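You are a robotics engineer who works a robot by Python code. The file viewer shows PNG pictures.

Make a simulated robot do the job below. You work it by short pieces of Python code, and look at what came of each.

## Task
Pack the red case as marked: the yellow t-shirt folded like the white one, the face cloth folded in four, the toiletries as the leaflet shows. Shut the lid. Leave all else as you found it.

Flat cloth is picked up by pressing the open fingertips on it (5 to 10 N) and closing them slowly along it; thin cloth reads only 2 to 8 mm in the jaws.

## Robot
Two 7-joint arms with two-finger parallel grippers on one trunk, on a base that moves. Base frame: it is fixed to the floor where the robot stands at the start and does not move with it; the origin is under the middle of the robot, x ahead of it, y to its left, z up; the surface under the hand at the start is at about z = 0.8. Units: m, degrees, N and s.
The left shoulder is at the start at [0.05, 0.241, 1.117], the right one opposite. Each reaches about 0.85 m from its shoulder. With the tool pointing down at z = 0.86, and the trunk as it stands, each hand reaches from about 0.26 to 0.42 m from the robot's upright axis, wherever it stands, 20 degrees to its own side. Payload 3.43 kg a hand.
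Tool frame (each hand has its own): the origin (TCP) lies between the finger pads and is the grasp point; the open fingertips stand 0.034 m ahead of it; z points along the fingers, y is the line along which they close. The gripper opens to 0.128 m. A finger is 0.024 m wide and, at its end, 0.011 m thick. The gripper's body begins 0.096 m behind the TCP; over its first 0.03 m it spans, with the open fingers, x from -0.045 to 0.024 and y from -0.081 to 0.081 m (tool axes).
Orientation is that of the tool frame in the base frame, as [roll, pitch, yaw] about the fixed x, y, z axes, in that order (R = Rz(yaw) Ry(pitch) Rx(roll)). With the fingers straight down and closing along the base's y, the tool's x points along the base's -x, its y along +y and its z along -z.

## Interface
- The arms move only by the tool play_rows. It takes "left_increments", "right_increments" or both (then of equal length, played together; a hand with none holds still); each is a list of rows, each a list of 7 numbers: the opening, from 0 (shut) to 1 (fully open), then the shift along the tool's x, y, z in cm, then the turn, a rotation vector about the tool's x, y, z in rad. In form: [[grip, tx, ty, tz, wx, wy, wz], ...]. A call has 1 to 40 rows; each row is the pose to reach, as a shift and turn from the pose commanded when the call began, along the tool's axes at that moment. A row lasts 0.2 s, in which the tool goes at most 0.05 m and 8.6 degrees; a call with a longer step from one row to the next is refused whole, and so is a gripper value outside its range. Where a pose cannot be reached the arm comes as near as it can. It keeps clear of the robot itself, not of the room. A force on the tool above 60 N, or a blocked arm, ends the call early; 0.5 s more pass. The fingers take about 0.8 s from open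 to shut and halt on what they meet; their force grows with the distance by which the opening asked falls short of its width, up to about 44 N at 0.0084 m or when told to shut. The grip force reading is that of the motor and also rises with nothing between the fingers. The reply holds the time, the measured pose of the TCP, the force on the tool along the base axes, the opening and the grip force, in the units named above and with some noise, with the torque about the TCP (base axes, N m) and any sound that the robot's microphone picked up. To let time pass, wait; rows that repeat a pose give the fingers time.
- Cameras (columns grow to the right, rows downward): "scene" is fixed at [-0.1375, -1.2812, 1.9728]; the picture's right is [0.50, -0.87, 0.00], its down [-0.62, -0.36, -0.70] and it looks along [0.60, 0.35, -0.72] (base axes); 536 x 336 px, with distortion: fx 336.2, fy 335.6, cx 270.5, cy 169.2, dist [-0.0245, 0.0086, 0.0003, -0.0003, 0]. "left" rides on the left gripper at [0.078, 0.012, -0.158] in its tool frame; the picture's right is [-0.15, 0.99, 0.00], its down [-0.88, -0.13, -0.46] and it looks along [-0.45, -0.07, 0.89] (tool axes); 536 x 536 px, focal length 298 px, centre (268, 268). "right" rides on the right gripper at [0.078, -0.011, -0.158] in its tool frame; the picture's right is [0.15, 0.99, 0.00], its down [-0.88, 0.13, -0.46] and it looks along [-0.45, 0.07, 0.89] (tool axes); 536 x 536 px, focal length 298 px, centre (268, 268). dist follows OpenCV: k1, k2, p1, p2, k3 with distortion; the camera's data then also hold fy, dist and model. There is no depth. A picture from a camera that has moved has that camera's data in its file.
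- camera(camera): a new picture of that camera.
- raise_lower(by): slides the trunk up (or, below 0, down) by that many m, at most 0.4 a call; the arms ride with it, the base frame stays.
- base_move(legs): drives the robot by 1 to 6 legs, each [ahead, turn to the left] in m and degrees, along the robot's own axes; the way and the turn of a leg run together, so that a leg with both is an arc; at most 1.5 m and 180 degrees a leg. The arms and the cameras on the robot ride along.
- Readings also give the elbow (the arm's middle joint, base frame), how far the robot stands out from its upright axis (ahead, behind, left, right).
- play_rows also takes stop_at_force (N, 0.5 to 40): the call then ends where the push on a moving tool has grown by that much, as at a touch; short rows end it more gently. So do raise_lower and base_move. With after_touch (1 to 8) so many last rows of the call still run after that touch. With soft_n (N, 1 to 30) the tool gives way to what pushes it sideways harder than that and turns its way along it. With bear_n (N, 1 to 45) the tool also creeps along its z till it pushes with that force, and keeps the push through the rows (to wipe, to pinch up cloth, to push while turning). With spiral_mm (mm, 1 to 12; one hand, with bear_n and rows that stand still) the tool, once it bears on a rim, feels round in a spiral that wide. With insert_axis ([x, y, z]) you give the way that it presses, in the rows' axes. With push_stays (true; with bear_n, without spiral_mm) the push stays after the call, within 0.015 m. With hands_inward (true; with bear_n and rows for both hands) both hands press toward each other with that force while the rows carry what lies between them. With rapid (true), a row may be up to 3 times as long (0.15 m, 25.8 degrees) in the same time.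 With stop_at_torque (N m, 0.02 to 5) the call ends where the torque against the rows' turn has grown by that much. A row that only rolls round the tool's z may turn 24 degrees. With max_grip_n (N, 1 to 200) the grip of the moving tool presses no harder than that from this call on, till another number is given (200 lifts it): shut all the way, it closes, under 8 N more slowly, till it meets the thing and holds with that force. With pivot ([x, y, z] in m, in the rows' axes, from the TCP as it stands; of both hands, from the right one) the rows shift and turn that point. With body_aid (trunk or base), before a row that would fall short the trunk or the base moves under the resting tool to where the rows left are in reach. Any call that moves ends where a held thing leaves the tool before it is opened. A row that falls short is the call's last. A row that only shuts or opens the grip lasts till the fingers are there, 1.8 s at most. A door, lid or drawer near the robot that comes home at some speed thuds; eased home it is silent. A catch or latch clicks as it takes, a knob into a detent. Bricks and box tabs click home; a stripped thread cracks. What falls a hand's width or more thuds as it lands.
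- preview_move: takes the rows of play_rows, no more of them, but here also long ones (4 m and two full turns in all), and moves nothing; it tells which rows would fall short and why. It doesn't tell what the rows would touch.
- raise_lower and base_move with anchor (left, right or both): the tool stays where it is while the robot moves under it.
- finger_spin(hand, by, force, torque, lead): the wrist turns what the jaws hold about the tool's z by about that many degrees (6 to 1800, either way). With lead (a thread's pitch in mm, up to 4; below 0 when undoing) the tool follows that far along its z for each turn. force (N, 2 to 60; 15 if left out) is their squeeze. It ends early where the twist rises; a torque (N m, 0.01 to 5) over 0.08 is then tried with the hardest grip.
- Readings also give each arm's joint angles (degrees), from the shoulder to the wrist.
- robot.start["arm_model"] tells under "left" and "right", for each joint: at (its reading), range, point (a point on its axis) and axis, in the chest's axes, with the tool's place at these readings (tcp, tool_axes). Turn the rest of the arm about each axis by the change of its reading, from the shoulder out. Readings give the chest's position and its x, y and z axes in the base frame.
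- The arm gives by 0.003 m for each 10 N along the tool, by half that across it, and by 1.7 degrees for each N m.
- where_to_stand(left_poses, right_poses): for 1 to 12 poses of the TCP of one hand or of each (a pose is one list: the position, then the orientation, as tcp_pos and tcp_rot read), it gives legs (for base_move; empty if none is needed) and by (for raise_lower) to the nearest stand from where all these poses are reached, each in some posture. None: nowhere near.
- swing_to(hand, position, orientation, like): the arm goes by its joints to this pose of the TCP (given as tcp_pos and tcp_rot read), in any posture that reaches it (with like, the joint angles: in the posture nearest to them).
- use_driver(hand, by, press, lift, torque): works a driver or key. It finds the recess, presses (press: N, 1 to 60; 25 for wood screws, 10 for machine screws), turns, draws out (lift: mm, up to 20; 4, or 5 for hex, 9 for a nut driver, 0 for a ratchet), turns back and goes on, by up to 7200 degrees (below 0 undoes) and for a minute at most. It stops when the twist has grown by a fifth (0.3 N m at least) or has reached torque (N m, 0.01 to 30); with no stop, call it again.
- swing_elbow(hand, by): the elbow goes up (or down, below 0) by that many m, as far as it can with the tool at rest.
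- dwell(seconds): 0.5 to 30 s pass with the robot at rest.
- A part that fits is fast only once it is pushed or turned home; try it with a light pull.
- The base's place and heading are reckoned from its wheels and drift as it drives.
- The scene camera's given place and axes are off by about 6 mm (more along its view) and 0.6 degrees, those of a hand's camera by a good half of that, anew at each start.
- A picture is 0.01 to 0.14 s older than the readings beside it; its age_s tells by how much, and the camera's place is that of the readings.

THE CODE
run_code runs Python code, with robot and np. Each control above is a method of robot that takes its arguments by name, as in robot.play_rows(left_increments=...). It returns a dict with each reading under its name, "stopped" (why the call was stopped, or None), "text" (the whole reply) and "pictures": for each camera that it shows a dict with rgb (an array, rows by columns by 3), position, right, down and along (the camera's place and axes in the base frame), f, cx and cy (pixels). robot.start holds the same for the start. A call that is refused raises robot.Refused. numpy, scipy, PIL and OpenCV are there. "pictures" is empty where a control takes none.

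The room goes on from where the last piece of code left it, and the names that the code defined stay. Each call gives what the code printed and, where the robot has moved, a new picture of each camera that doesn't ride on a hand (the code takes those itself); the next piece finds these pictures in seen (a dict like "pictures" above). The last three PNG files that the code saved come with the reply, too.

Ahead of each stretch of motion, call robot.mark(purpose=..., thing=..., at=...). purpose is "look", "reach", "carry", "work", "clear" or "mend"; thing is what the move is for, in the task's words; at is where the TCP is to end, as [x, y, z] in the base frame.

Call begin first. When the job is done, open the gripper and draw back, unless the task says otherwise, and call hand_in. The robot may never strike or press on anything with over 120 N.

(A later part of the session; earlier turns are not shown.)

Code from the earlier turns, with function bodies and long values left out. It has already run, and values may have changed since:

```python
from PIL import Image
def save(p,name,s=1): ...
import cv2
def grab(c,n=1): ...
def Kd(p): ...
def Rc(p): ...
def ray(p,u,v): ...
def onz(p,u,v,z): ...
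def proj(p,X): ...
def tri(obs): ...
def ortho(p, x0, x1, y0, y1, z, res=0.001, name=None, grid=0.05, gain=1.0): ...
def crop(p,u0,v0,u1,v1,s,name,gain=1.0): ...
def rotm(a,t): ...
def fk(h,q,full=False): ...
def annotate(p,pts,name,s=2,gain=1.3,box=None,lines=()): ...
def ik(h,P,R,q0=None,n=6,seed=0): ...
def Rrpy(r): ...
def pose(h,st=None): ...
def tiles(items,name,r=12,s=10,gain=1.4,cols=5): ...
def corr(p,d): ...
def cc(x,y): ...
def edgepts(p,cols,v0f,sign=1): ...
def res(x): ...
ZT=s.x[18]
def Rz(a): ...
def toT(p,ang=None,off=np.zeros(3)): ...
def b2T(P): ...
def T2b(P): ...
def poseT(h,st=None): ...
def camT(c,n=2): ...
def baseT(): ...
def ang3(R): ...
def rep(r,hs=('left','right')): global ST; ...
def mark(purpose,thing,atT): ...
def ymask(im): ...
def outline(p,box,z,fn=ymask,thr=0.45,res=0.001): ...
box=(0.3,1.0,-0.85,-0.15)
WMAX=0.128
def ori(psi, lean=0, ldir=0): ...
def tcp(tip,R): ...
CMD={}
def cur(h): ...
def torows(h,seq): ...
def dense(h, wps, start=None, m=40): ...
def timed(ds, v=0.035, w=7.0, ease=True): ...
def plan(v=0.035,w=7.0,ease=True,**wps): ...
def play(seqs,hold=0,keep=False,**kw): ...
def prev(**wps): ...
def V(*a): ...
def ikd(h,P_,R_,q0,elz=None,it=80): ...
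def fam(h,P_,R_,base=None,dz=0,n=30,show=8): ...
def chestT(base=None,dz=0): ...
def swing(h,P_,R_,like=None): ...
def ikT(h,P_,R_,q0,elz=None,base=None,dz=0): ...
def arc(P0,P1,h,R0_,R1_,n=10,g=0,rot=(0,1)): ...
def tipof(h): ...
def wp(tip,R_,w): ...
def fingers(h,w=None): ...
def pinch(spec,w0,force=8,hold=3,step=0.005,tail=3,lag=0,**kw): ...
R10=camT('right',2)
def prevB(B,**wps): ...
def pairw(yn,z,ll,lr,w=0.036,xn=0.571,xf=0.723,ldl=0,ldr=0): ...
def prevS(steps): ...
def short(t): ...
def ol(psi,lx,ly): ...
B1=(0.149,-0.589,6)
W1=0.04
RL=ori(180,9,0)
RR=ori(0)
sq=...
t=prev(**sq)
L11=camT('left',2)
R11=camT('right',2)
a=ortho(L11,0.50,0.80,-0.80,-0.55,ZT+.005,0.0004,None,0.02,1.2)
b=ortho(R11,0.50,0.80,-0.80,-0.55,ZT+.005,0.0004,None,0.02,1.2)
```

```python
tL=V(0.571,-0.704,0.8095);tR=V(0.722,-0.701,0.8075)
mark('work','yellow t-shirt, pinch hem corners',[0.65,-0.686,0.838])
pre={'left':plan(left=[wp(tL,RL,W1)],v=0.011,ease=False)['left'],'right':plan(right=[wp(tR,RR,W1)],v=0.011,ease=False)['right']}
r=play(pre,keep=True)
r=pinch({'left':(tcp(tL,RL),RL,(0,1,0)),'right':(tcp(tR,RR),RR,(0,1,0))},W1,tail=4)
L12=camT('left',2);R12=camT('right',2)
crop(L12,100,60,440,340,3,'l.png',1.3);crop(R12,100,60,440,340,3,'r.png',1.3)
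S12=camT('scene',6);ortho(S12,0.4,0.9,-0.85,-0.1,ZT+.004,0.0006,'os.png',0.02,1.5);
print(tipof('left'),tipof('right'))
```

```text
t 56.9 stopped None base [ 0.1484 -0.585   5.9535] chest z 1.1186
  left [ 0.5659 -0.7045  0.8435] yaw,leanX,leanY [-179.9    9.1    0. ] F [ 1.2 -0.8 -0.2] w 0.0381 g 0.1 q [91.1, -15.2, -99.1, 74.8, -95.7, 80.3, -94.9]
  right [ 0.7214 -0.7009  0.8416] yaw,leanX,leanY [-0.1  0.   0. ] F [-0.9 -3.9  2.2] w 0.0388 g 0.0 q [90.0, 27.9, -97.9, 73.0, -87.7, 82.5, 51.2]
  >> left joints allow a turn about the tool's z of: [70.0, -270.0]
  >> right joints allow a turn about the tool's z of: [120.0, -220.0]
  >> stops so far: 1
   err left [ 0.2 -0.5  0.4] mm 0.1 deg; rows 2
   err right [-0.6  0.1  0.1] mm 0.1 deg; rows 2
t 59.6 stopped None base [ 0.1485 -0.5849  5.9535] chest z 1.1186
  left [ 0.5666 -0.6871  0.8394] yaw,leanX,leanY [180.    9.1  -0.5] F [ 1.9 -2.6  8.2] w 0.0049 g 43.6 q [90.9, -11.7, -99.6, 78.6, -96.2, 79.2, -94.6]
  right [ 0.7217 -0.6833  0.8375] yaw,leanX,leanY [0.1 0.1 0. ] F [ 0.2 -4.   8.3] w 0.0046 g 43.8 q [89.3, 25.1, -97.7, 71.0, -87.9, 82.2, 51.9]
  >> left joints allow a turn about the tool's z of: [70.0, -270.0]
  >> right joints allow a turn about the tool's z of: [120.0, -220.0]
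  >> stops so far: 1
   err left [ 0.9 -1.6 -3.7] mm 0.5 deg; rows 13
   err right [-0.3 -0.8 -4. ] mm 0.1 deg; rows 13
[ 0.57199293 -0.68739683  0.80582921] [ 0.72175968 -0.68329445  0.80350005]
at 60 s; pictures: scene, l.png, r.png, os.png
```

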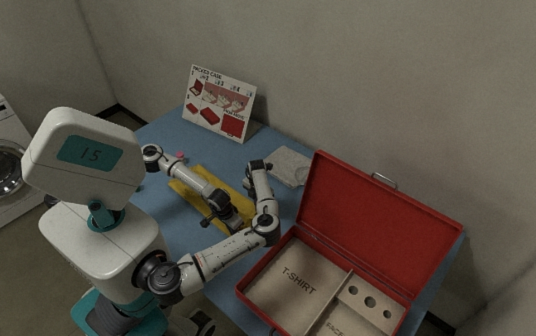

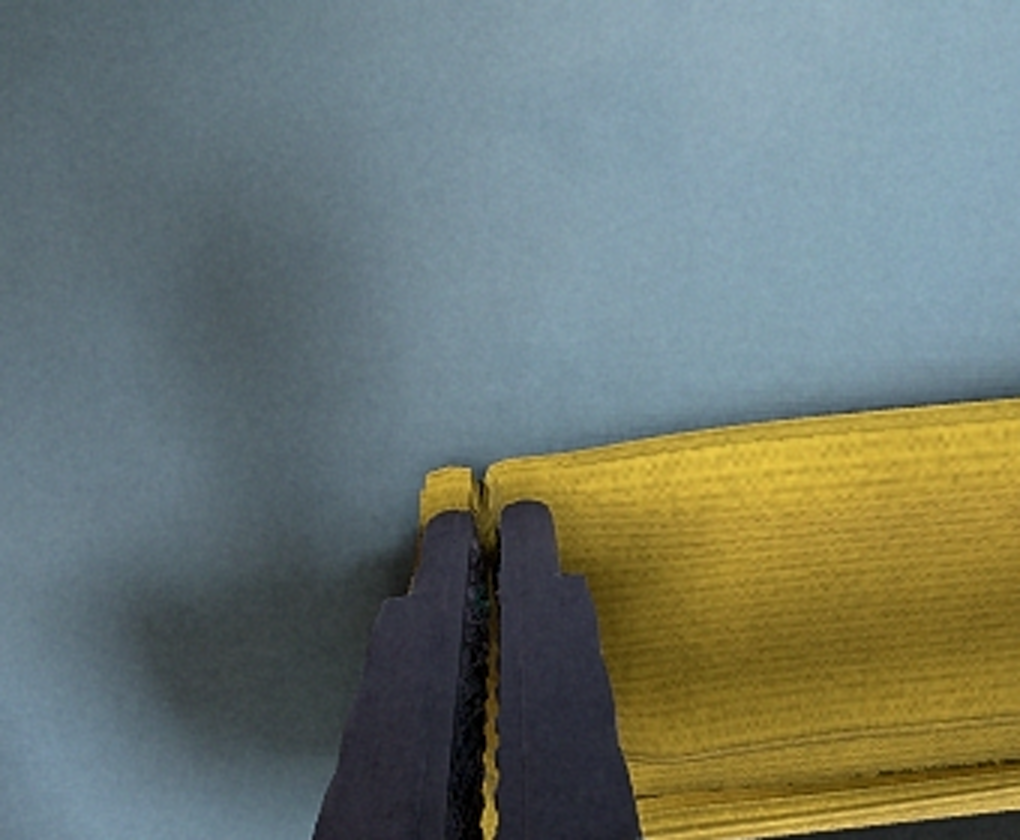

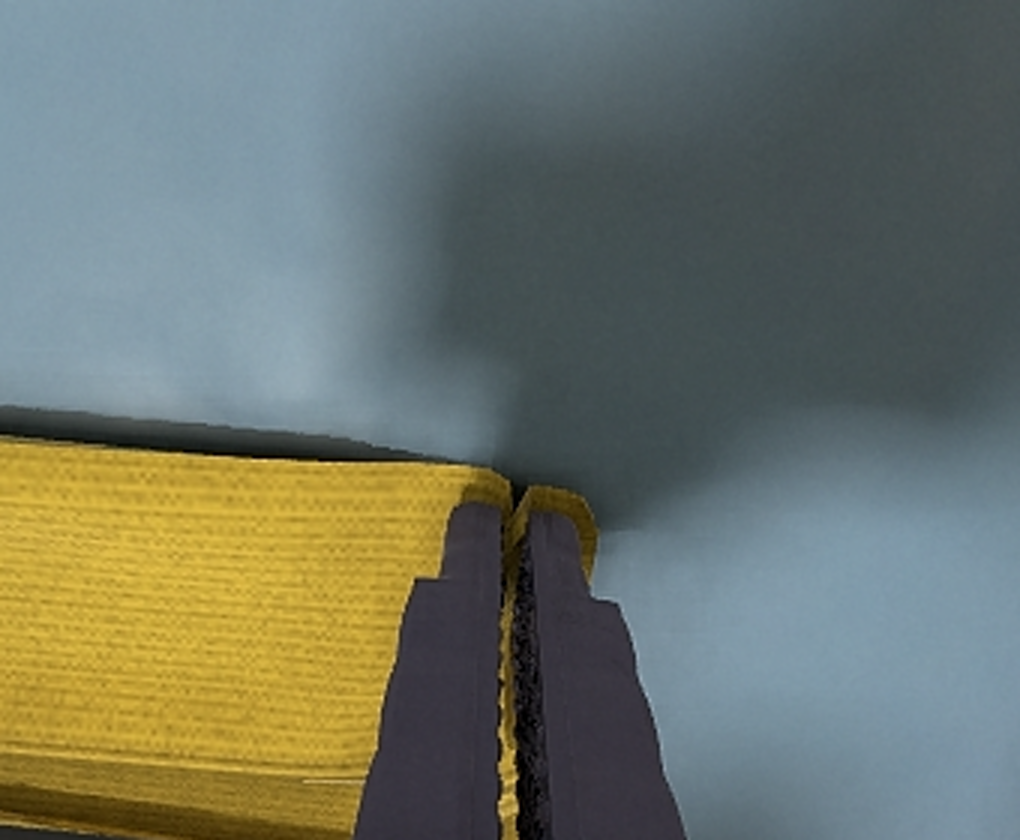

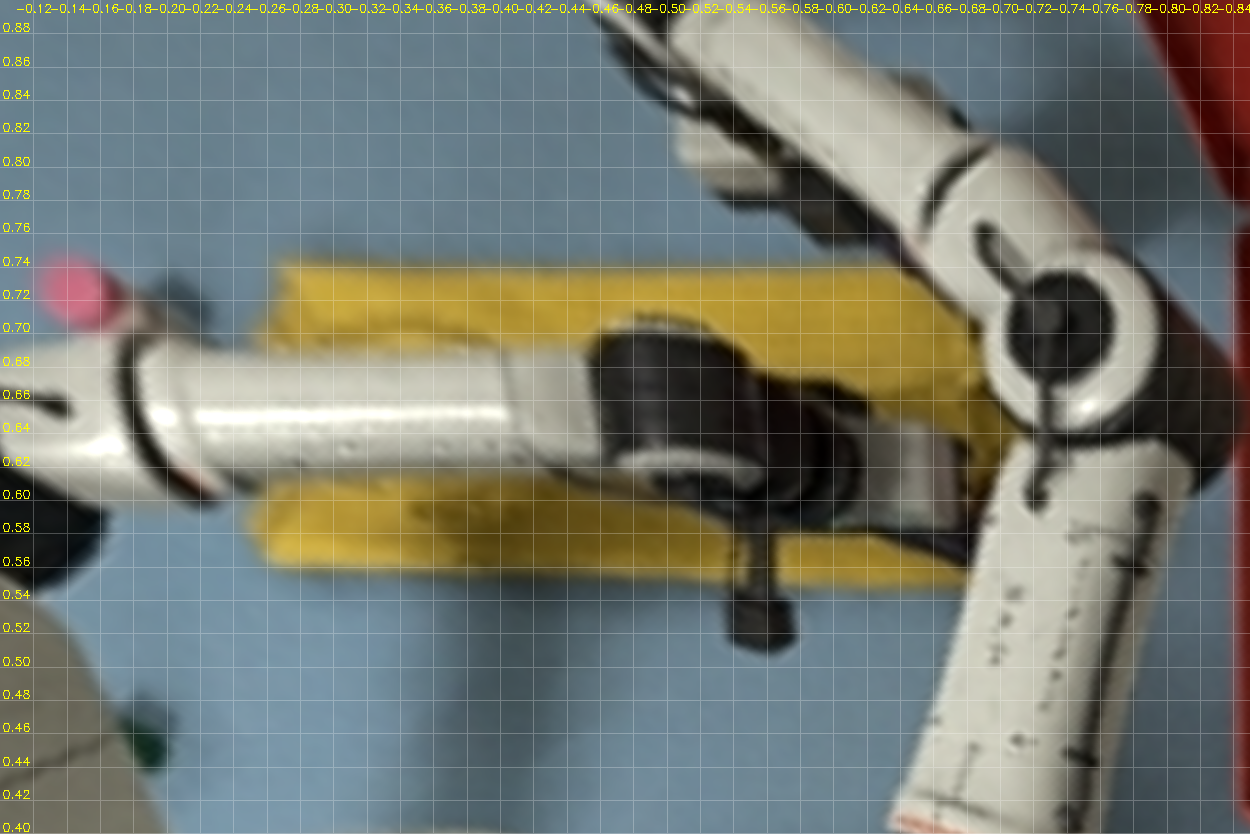

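```python
for h in('left','right'):
    P_,R_=poseT(h);CMD[h]=(P_+R_[:,2]*0.002,R_)
def halfarc(P0,P1,h,t0,t1,oris,n=6):
    out=[]
    for t in np.linspace(t0,t1,n+1)[1:]:
        a=np.pi*t;s=(1-np.cos(a))/2;R_=oris(t);out.append((tcp(P0+(P1-P0)*s+V(0,0,h*np.sin(a)),R_),R_,0))
    return out
HL0=tipof('left');HR0=tipof('right');HL1=V(0.580,-0.322,0.824);HR1=V(0.727,-0.322,0.824)
oL=lambda t:ol(180,np.interp(t,[0,.5,1],[9,18,12]),np.interp(t,[0,.5,1],[0,-15,-4]))
oR=lambda t:ol(0,np.interp(t,[0,.5,1],[0,10,14]),np.interp(t,[0,.5,1],[0,6,0]))
aL=halfarc(HL0,HL1,0.125,0,0.5,oL);aR=halfarc(HR0,HR1,0.125,0,0.5,oR)
bL=halfarc(HL0,HL1,0.125,0.5,1,oL);bR=halfarc(HR0,HR1,0.125,0.5,1,oR)
b=baseT()
for h2 in (30,34):
    B2=(b[0],b[1],h2)
    print(h2,short(prevS([(b,l,r_) for l,r_ in zip(aL,aR)]+[((b[0],b[1],x),aL[-1],aR[-1]) for x in (14,22,h2)]+[(B2,l,r_) for l,r_ in zip(bL,bR)]+[(B2,wp([0.58,-0.295,0.81],ol(180,10,0),0),wp([0.727,-0.295,0.81],ol(0,10,0),0))])))
```

```text
30 every row is in reach
34 every row is in reach
at 60 s; pictures: scene
```

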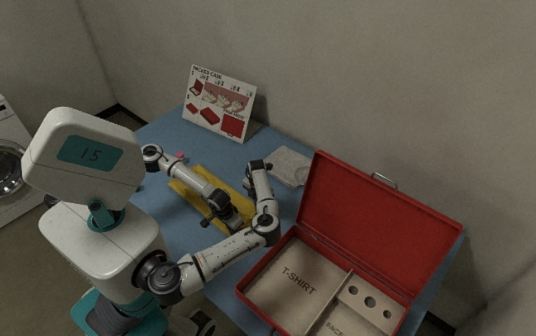

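```python
mark('work','yellow t-shirt, fold in half',(bL[-1][0]+bR[-1][0])/2)
r=play(plan(left=aL,right=aR,v=0.024))
CMD.clear()
r=rep(robot.base_move(legs=[[0,28]],anchor='both'))
L13=camT('left',2);R13=camT('right',2);S13=camT('scene',6)
save(L13,'l.png',1.6);save(R13,'r.png',1.6);crop(S13,120,120,320,290,5,'s.png',1.4)
```

```text
t 62.7 stopped None base [ 0.1484 -0.585   5.9535] chest z 1.1185
  left [ 0.5654 -0.4959  0.9701] yaw,leanX,leanY [-177.4   17.6  -14.1] F [ 1.2 -2.1 -2.5] w 0.0046 g 43.7 q [99.2, 36.1, -86.4, 119.3, -93.5, 76.5, -100.7]
  right [ 0.719  -0.5053  0.9709] yaw,leanX,leanY [-0.4 10.1  6.1] F [-2.4 -1.8 -0.9] w 0.0046 g 43.6 q [100.2, 3.5, -90.7, 60.8, -87.4, 84.9, 63.6]
  >> left joints allow a turn about the tool's z of: [70.0, -270.0]
  >> right joints allow a turn about the tool's z of: [110.0, -230.0]
  >> stops so far: 1
   err left [-0.2  0.1 -1. ] mm 0.7 deg; rows 13
   err right [ 0.5  0.8 -1.1] mm 0.2 deg; rows 13
t 69.8 stopped stopped in leg 1: the robot was blocked (the scanner: something stands in the base's way); the commanded pose is now the measured one base [ 0.147  -0.5916 32.1535] chest z 1.1162
  left [ 0.5652 -0.4941  0.9698] yaw,leanX,leanY [-177.2   17.6  -14.2] F [ 0.4 -0.4 -1.5] w 0.0046 g 44.1 q [98.1, 4.3, -85.6, 94.4, -89.4, 72.9, -120.1]
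  right [ 0.7189 -0.504   0.9705] yaw,leanX,leanY [-0.1  9.8  6. ] F [ 0.5 -0.  -1. ] w 0.0046 g 44.3 q [103.9, 45.4, -93.7, 95.5, -88.6, 87.9, 81.7]
  >> stops so far: 2
  >> stopped in leg 1: the robot was blocked (the scanner: something stands in the base's way); the commanded pose is now the measured one
at 70 s; pictures: scene, l.png, r.png, s.png
```

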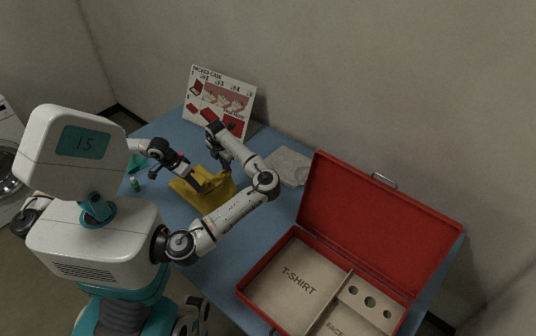

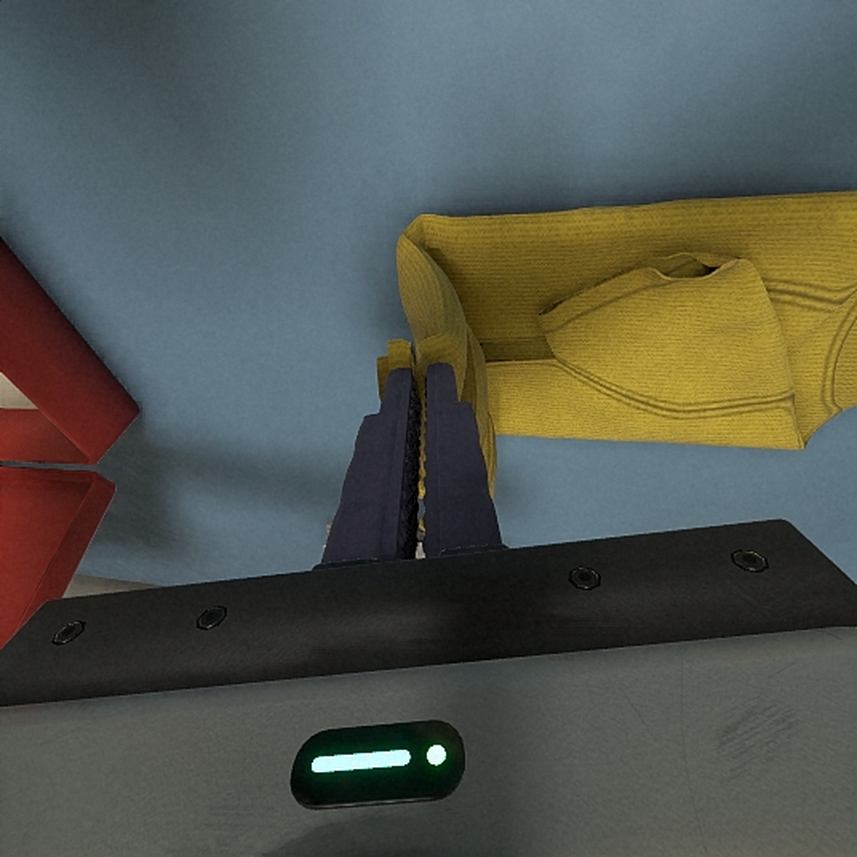

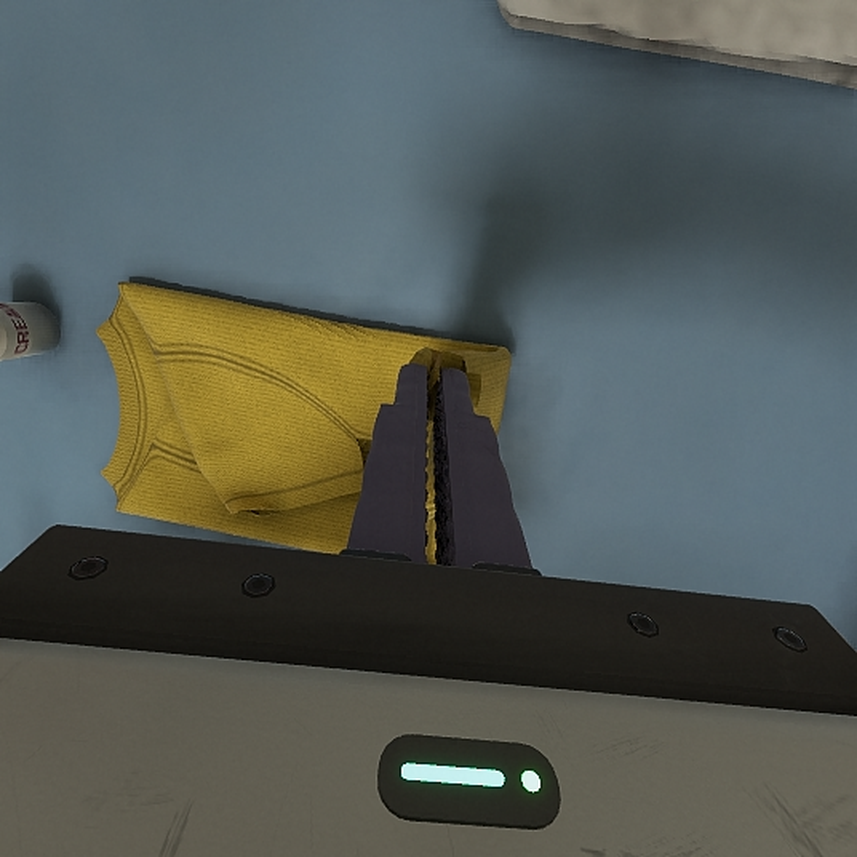

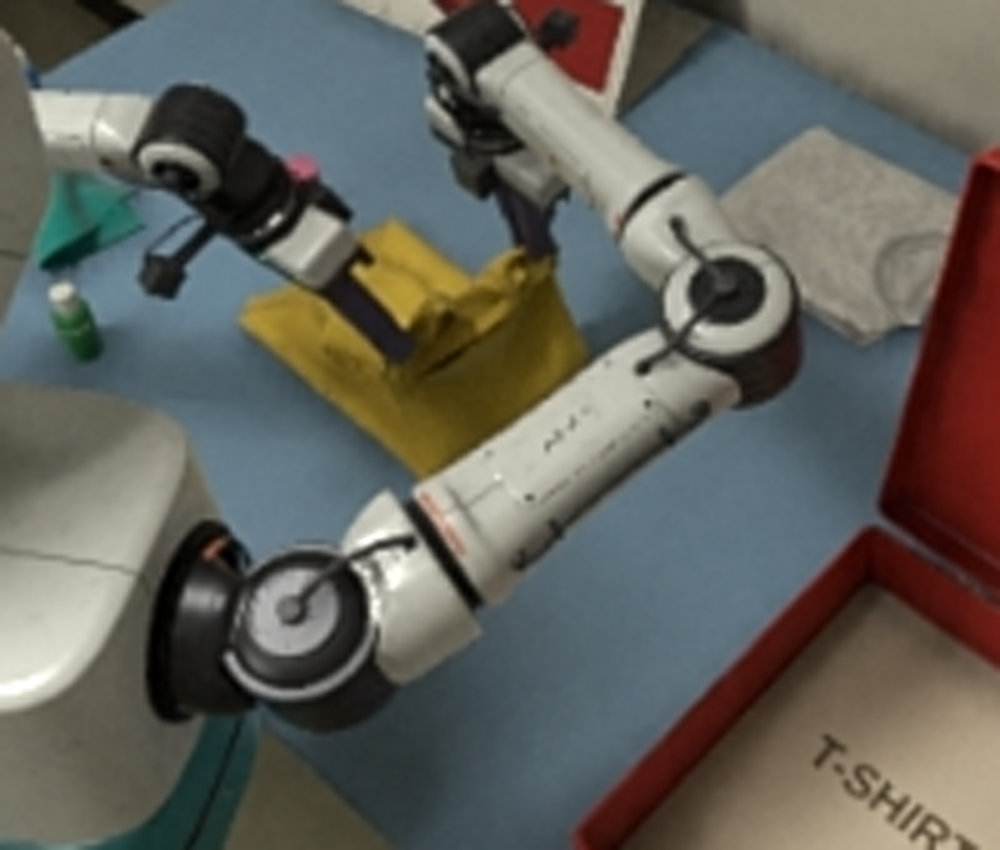

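```python
a=ortho(L13,0.50,0.80,-0.56,-0.16,ZT+.005,0.0006,None,0.02,1.2);b=ortho(R13,0.50,0.80,-0.56,-0.16,ZT+.005,0.0006,None,0.02,1.2)
Image.fromarray(np.hstack([a[:500],b[:500]])).save('o.png')
for p in (L13,R13):
    c,f=outline(p,box,ZT+0.004);print(np.round(f(cv2.approxPolyDP(c,2,True)),4).tolist())
print(onz(R13,60/1.6,328/1.6,ZT),onz(R10,660/1.6,488/1.6,ZT))
```

```text
[[0.819, -0.507], [0.742, -0.497], [0.748, -0.269], [0.729, -0.268], [0.7, -0.253], [0.562, -0.306], [0.557, -0.503], [0.553, -0.528], [0.566, -0.545], [0.603, -0.552], [0.657, -0.55], [0.658, -0.553], [0.649, -0.554], [0.644, -0.558], [0.644, -0.57], [0.656, -0.574], [0.661, -0.584], [0.697, -0.591], [0.677, -0.582], [0.671, -0.576], [0.668, -0.559], [0.681, -0.557], [0.727, -0.56], [0.668, -0.547], [0.663, -0.537], [0.667, -0.525], [0.704, -0.523], [0.705, -0.514], [0.729, -0.51], [0.763, -0.511], [0.776, -0.508]]
[[0.735, -0.267], [0.727, -0.267], [0.713, -0.261], [0.7, -0.249], [0.681, -0.259], [0.662, -0.264], [0.618, -0.262], [0.598, -0.255], [0.589, -0.248], [0.585, -0.248], [0.571, -0.259], [0.556, -0.26], [0.553, -0.408], [0.55, -0.431], [0.553, -0.444], [0.561, -0.448], [0.607, -0.454], [0.636, -0.453], [0.647, -0.457], [0.675, -0.459], [0.683, -0.463], [0.685, -0.47], [0.707, -0.47], [0.716, -0.479], [0.715, -0.49], [0.708, -0.493], [0.569, -0.512], [0.56, -0.515], [0.561, -0.521], [0.58, -0.519], [0.586, -0.515], [0.596, -0.516], [0.604, -0.512], [0.62, -0.512], [0.655, -0.502], [0.703, -0.499], [0.7, -0.497], [0.702, -0.496], [0.716, -0.501], [0.717, -0.514], [0.713, -0.519], [0.689, -0.529], [0.687, -0.539], [0.678, -0.546], [0.73, -0.545], [0.735, -0.541]]
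[ 0.69586448 -0.21672757  0.79976403] [ 0.91439842 -0.71483079  0.79976403]
at 70 s; pictures: o.png
```

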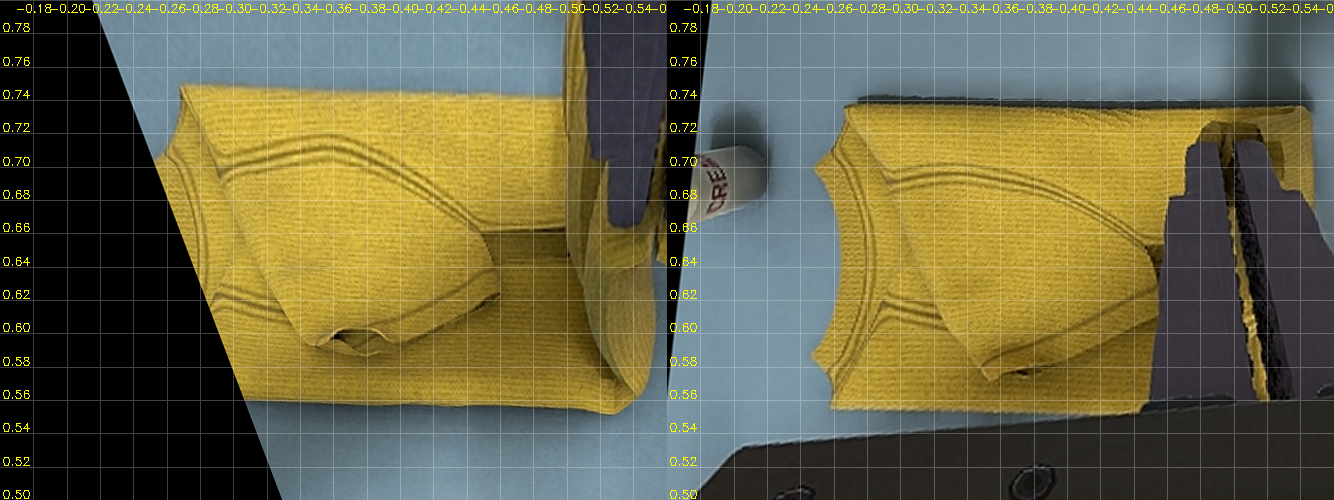

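```python
HL1=V(0.577,-0.320,0.826);HR1=V(0.725,-0.322,0.826)
bL=halfarc(HL0,HL1,0.125,0.5,1,oL);bR=halfarc(HR0,HR1,0.125,0.5,1,oR)
sq=plan(left=bL,right=bR,v=0.024)
t=prev(**sq);print(t,len(sq['left']));assert t.startswith('every')
r=play(sq,hold=1,keep=True)
L14=camT('left',2);R14=camT('right',2);S14=camT('scene',6)
a=ortho(L14,0.50,0.80,-0.56,-0.16,ZT+.008,0.0006,None,0.02,1.2);b=ortho(R14,0.50,0.80,-0.56,-0.16,ZT+.008,0.0006,None,0.02,1.2)
Image.fromarray(np.hstack([a[:500],b[:500]])).save('o.png')
Image.fromarray(np.hstack([np.clip(p['rgb'][:380]*1.3,0,255).astype(np.uint8) for p in (L14,R14)])).resize((1608,570),Image.LANCZOS).save('l.png');crop(S14,120,120,320,290,5,'s.png',1.4)
```

```text
every row is in reach 12
t 72.7 stopped None base [ 0.147  -0.5916 32.1535] chest z 1.1162
  left [ 0.5697 -0.3175  0.8589] yaw,leanX,leanY [-179.6   12.    -4. ] F [ 0.  -1.7 -0.3] w 0.0046 g 44.2 q [89.4, 18.7, -94.1, 89.3, -95.0, 73.8, -140.7]
  right [ 0.7169 -0.3221  0.8589] yaw,leanX,leanY [ 0.1 13.9  0.1] F [-0.3 -2.5 -0.6] w 0.0046 g 44.0 q [91.5, 6.1, -99.5, 54.5, -97.2, 80.9, 81.8]
  >> left joints allow a turn about the tool's z of: [30.0, -310.0]
  >> right joints allow a turn about the tool's z of: [90.0, -250.0]
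  >> stops so far: 2
   err left [-0.2  0.1 -0.3] mm 0.1 deg; rows 13
   err right [ 0.1 -0.1 -0.1] mm 0.2 deg; rows 13
at 73 s; pictures: scene, o.png, l.png, s.png
```

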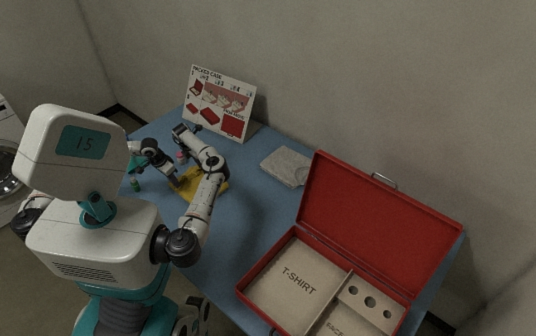

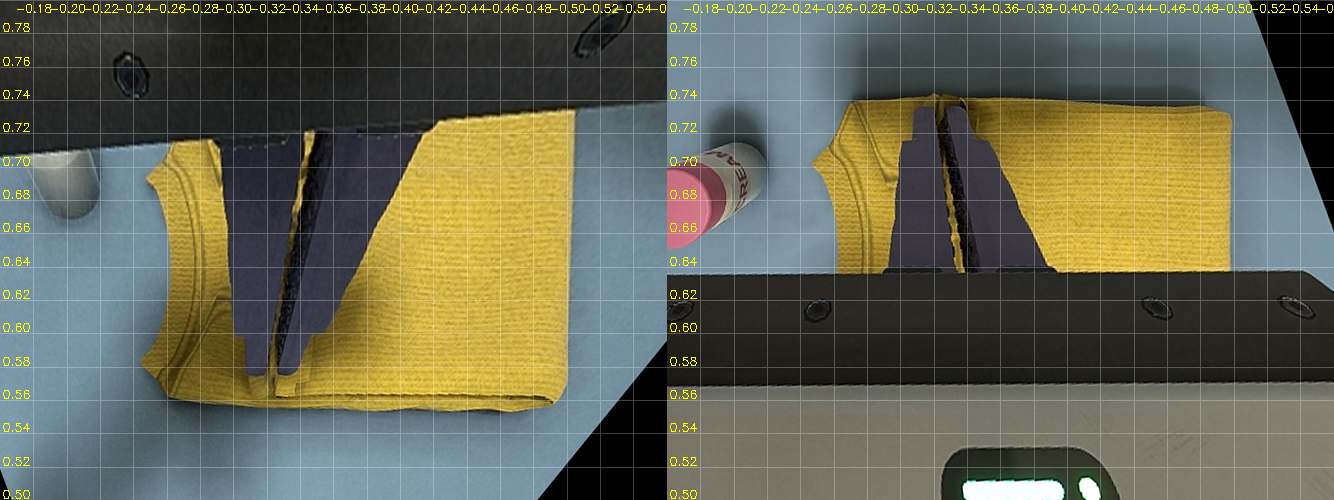

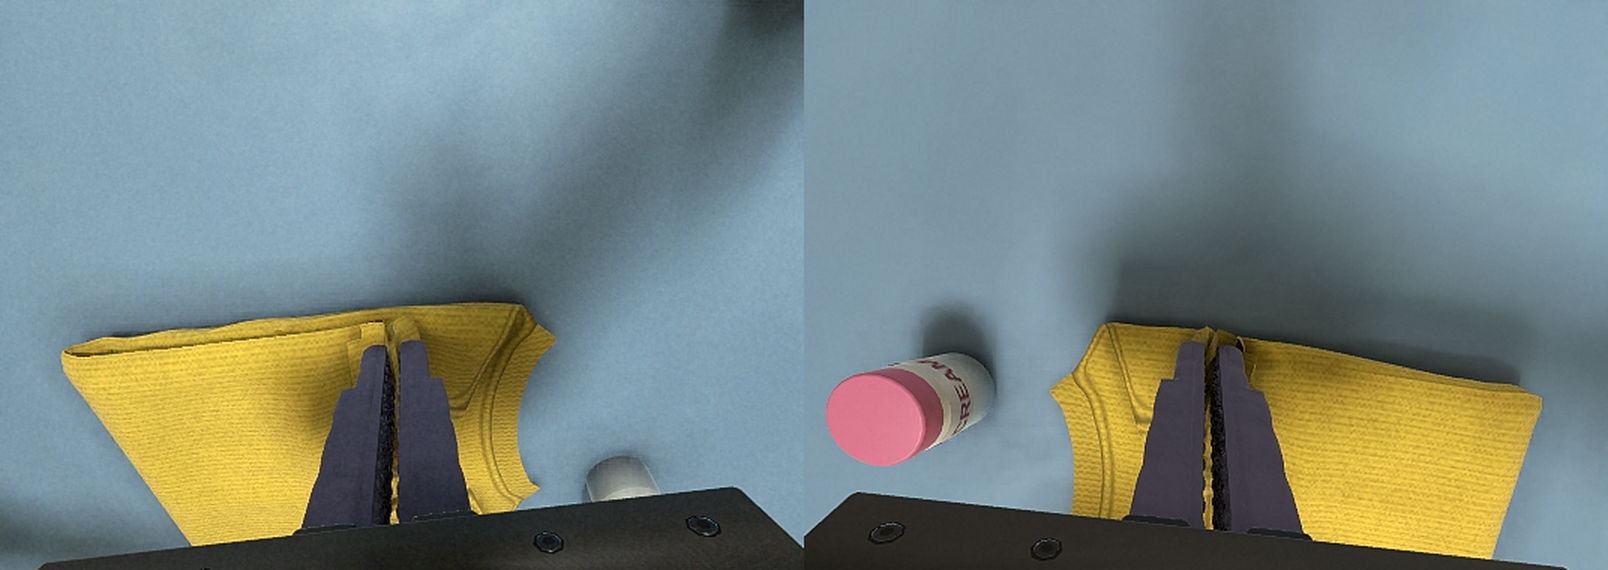

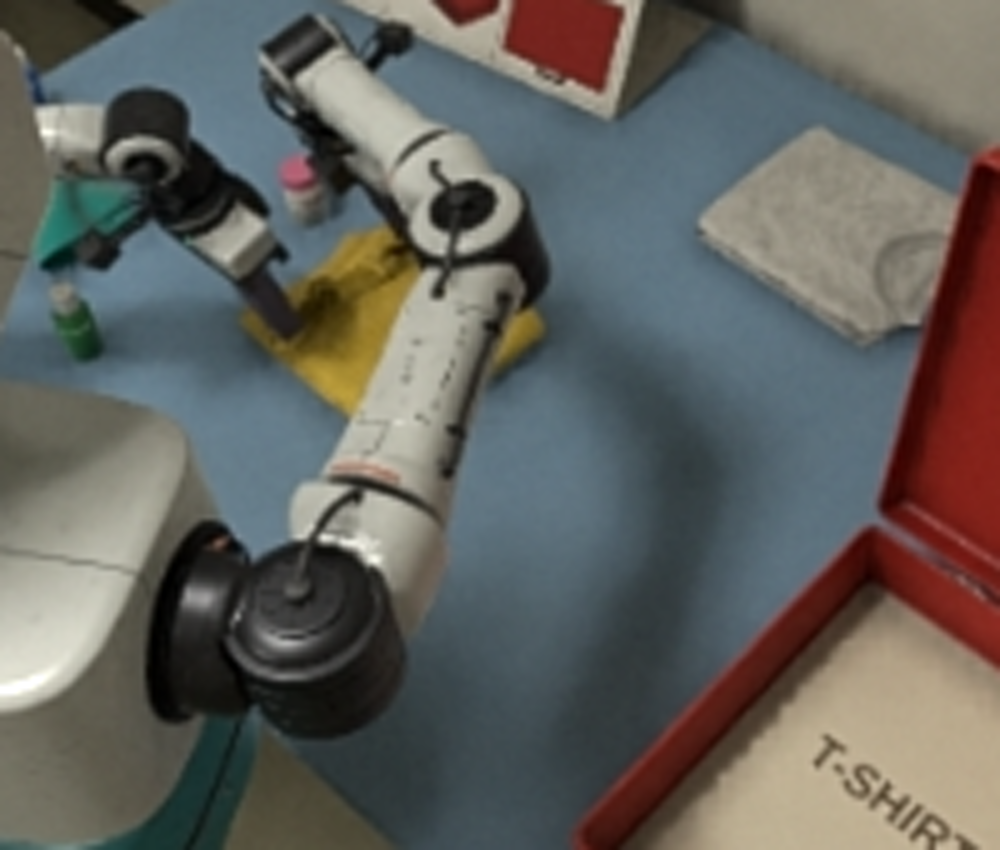

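```python
g=0.016/WMAX;W2=0.042
stL=cur('left')+(g,);stR=cur('right')+(g,)
RL=ol(180,8,0);RR=ol(0,9,0)
dL=dense('left',[wp([0.577,-0.298,0.8165],ol(180,9,-2),0.016),wp([0.577,-0.268,0.8135],RL,0.016),wp([0.577,-0.270,0.828],RL,0.018),wp([0.577,-0.294,0.836],RL,W2)],stL)
dR=dense('right',[wp([0.724,-0.300,0.8165],ol(0,11,0),0.016),wp([0.724,-0.270,0.8135],RR,0.016),wp([0.724,-0.272,0.828],RR,0.018),wp([0.724,-0.298,0.836],RR,W2)],stR)
sq=timed({'left':dL,'right':dR},v=0.012)
sq={'left':[stL]+sq['left'],'right':[stR]+sq['right']}
t=prev(**sq);print(t,len(sq['left']));assert t.startswith('every')
mark('reach','yellow t-shirt, all layers at the shoulders',[0.65,-0.296,0.87])
r=play(sq,keep=True)
L15=camT('left',2);R15=camT('right',2)
a=ortho(L15,0.53,0.77,-0.40,-0.18,ZT+.008,0.0003,None,0.02,1.2);b=ortho(R15,0.53,0.77,-0.40,-0.18,ZT+.008,0.0003,None,0.02,1.2)
Image.fromarray(np.hstack([a[:790],b[:790]])).save('o.png')
Image.fromarray(np.hstack([np.clip(p['rgb'][120:370,130:400]*1.3,0,255).astype(np.uint8) for p in (L15,R15)])).resize((1620,750),Image.LANCZOS).save('l.png')
```

```text
right hand would fall short: row 7 (row 7: the arm is stretched; short by 0.005 m and 0.0 degrees; another posture of the arm reaches the last pose; with body_aid the robot looks for a place from which the rows are in reach) 11
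Traceback (most recent call last):
  File "code36", line 9, in <module>
    t=prev(**sq);print(t,len(sq['left']));assert t.startswith('every')
                                                 ~~~~~~~~~~~~^^^^^^^^^
AssertionError
at 75 s; pictures: scene
```

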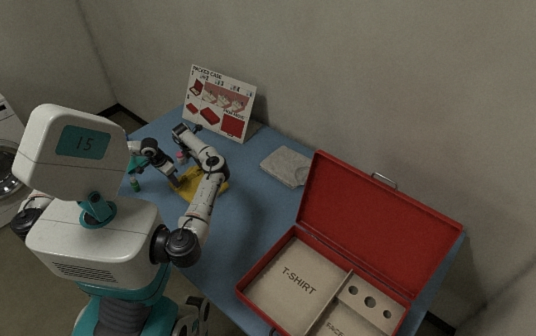

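```python
RR=ol(0,15,0)
dR=dense('right',[wp([0.725,-0.300,0.8175],RR,0.016),wp([0.725,-0.271,0.815],RR,0.016),wp([0.725,-0.273,0.828],RR,0.018),wp([0.725,-0.298,0.836],RR,W2)],stR)
sq=timed({'left':dL,'right':dR},v=0.012)
sq={'left':[stL]+sq['left'],'right':[stR]+sq['right']}
t=prev(**sq);print(t,len(sq['left']));assert t.startswith('every')
mark('reach','yellow t-shirt, all layers at the shoulders',[0.65,-0.296,0.87])
r=play(sq,keep=True)
L15=camT('left',2);R15=camT('right',2)
a=ortho(L15,0.53,0.77,-0.40,-0.18,ZT+.008,0.0003,None,0.02,1.2);b=ortho(R15,0.53,0.77,-0.40,-0.18,ZT+.008,0.0003,None,0.02,1.2)
Image.fromarray(np.hstack([a[:790],b[:790]])).save('o.png')
def both(pl,pr,name='l.png',box=(130,120,400,370),gain=1.3,s=3):
    u0,v0,u1,v1=box;im=np.hstack([np.clip(p['rgb'][v0:v1,u0:u1]*gain,0,255).astype(np.uint8) for p in (pl,pr)])
    Image.fromarray(cv2.resize(im,None,fx=s,fy=s,interpolation=cv2.INTER_CUBIC)).save(name)
both(L15,R15)
```

```text
every row is in reach 11
t 81.1 stopped None base [ 0.147  -0.5916 32.1535] chest z 1.1162
  left [ 0.5721 -0.2943  0.8702] yaw,leanX,leanY [-1.799e+02  7.900e+00  1.000e-01] F [ 0.  -0.1 -1.8] w 0.0416 g 0.1 q [91.7, 16.4, -94.6, 83.7, -92.7, 79.7, -144.2]
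  right [ 0.7166 -0.2983  0.8689] yaw,leanX,leanY [ 0.1 15.2  0. ] F [ 0.9  1.5 -0.5] w 0.0427 g 0.1 q [91.8, 0.2, -99.3, 46.4, -97.3, 81.5, 79.5]
  >> left joints allow a turn about the tool's z of: [20.0, -160.0]
  >> right joints allow a turn about the tool's z of: [90.0, -250.0]
  >> stops so far: 2
   err left [-0.1 -0.3  0.5] mm 0.2 deg; rows 11
   err right [ 0.4 -0.3  0.1] mm 0.2 deg; rows 11
at 81 s; pictures: scene, o.png, l.png
```

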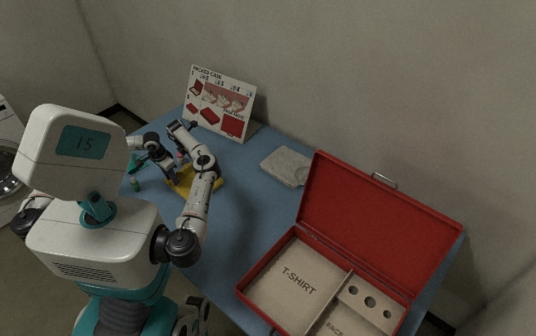

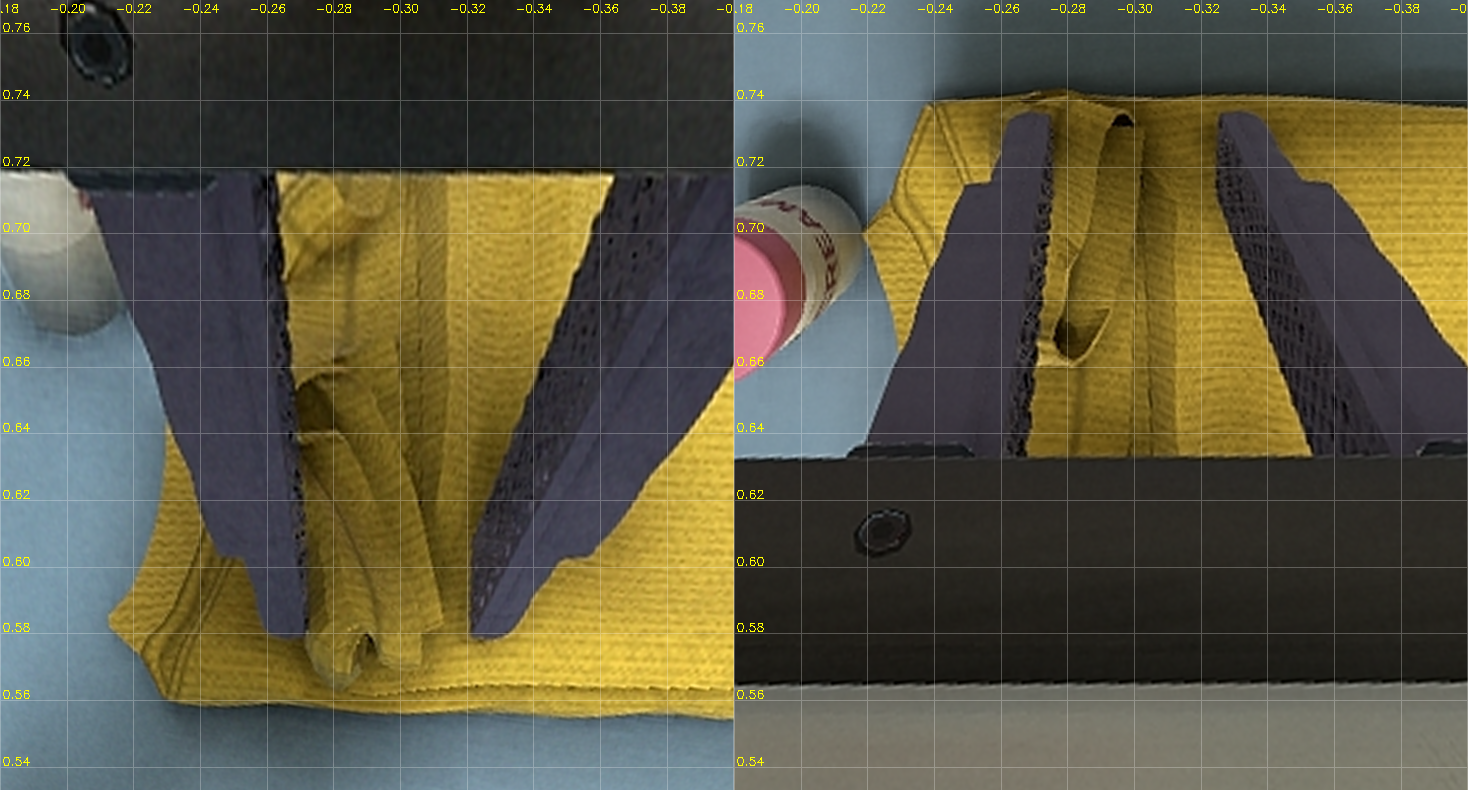

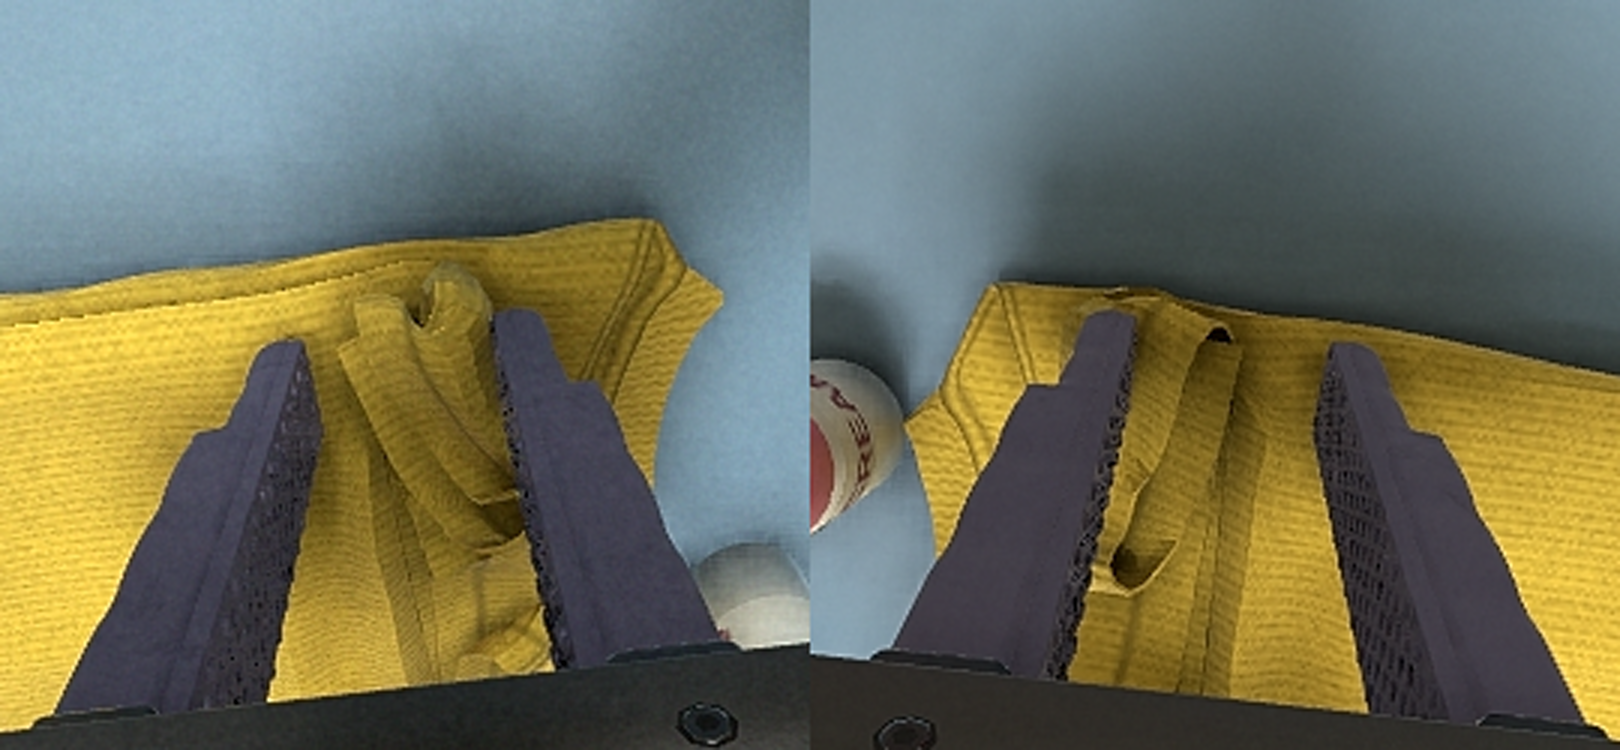

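```python
w0=0.008;YS=-0.332
RL=ol(180,6,4);RR=ol(0,11,4)
tL=V(0.579,YS,0.813);tR=V(0.725,YS,0.814)
sq=plan(left=[wp([0.578,YS+0.004,0.834],RL,w0),wp(tL,RL,w0)],right=[wp([0.725,YS+0.004,0.834],RR,w0),wp(tR,RR,w0)],v=0.014)
t=prev(**sq);print(t,len(sq['left']));assert t.startswith('every')
mark('mend','yellow t-shirt, smooth the hem',[0.65,YS,0.845])
r=play(sq,keep=True)
def spread(spec,w0,w1,n=8,force=7,hold=3,tail=2):
    # spec: hand -> (tip, ori(w) function, d)
    seqs={}
    for h,(t_,of,d) in spec.items():
        s=[wp(t_,of(w0),w0)]*hold
        for w in np.linspace(w0,w1,n+1)[1:]: s.append(wp(t_+V(*d)*(w-w0)/2,of(w),w))
        seqs[h]=s+[s[-1]]*tail
    return play(seqs,bear_n=force)
ly=lambda w:np.interp(w,[0.008,0.05,0.09],[4,2.8,2.0])
r=spread({'left':(tL,lambda w:ol(180,6,ly(w)),(0,0,0)),'right':(tR,lambda w:ol(0,11,ly(w)),(0,0,0))},w0,0.056,n=6)
L16=camT('left',2);R16=camT('right',2)
a=ortho(L16,0.53,0.77,-0.53,-0.18,ZT+.008,0.00045,None,0.02,1.2);b=ortho(R16,0.53,0.77,-0.53,-0.18,ZT+.008,0.00045,None,0.02,1.2)
Image.fromarray(np.hstack([a[:530],b[:530]])).save('o.png');both(L16,R16);print(tipof('left'),tipof('right'))
```

```text
every row is in reach 6
t 83.3 stopped None base [ 0.147  -0.5916 32.1535] chest z 1.1162
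  left [ 0.5756 -0.3346  0.85  ] yaw,leanX,leanY [179.8   6.2   4.2] F [-1.5 -1.3  5.4] w 0.0073 g 1.7 q [91.0, 8.2, -97.3, 81.2, -95.2, 81.2, -138.3]
  right [ 0.7184 -0.3342  0.8478] yaw,leanX,leanY [-0.4 11.   4. ] F [ 0.2 -1.6  1.9] w 0.0073 g 0.1 q [89.9, 11.8, -97.8, 60.0, -96.5, 77.4, 81.7]
  >> left joints allow a turn about the tool's z of: [30.0, -160.0]
  >> right joints allow a turn about the tool's z of: [90.0, -250.0]
  >> stops so far: 2
   err left [ 0.2 -0.2  3.3] mm 0.3 deg; rows 6
   err right [-0.1  0.2  0.5] mm 0.1 deg; rows 6
t 85.7 stopped None base [ 0.147  -0.5916 32.1535] chest z 1.1162
  left [ 0.576  -0.3344  0.8467] yaw,leanX,leanY [179.7   6.3   2.7] F [ 0.3 -1.6  5.7] w 0.0556 g 0.0 q [90.2, 9.0, -96.9, 81.0, -94.8, 80.2, -139.4]
  right [ 0.7192 -0.3316  0.8447] yaw,leanX,leanY [-0.2 11.1  2.9] F [0.4 0.3 7.8] w 0.0556 g 0.1 q [89.5, 10.0, -98.1, 57.2, -96.4, 78.2, 80.7]
  >> left joints allow a turn about the tool's z of: [30.0, -160.0]
  >> right joints allow a turn about the tool's z of: [90.0, -250.0]
  >> stops so far: 2
   err left [ 0.5 -0.9 -0.1] mm 0.4 deg; rows 11
   err right [ 0.6  2.  -2.6] mm 0.2 deg; rows 11
[ 0.5797233  -0.33286329  0.81294284] [ 0.72569569 -0.32992809  0.81137878]
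at 86 s; pictures: scene, o.png, l.png
```

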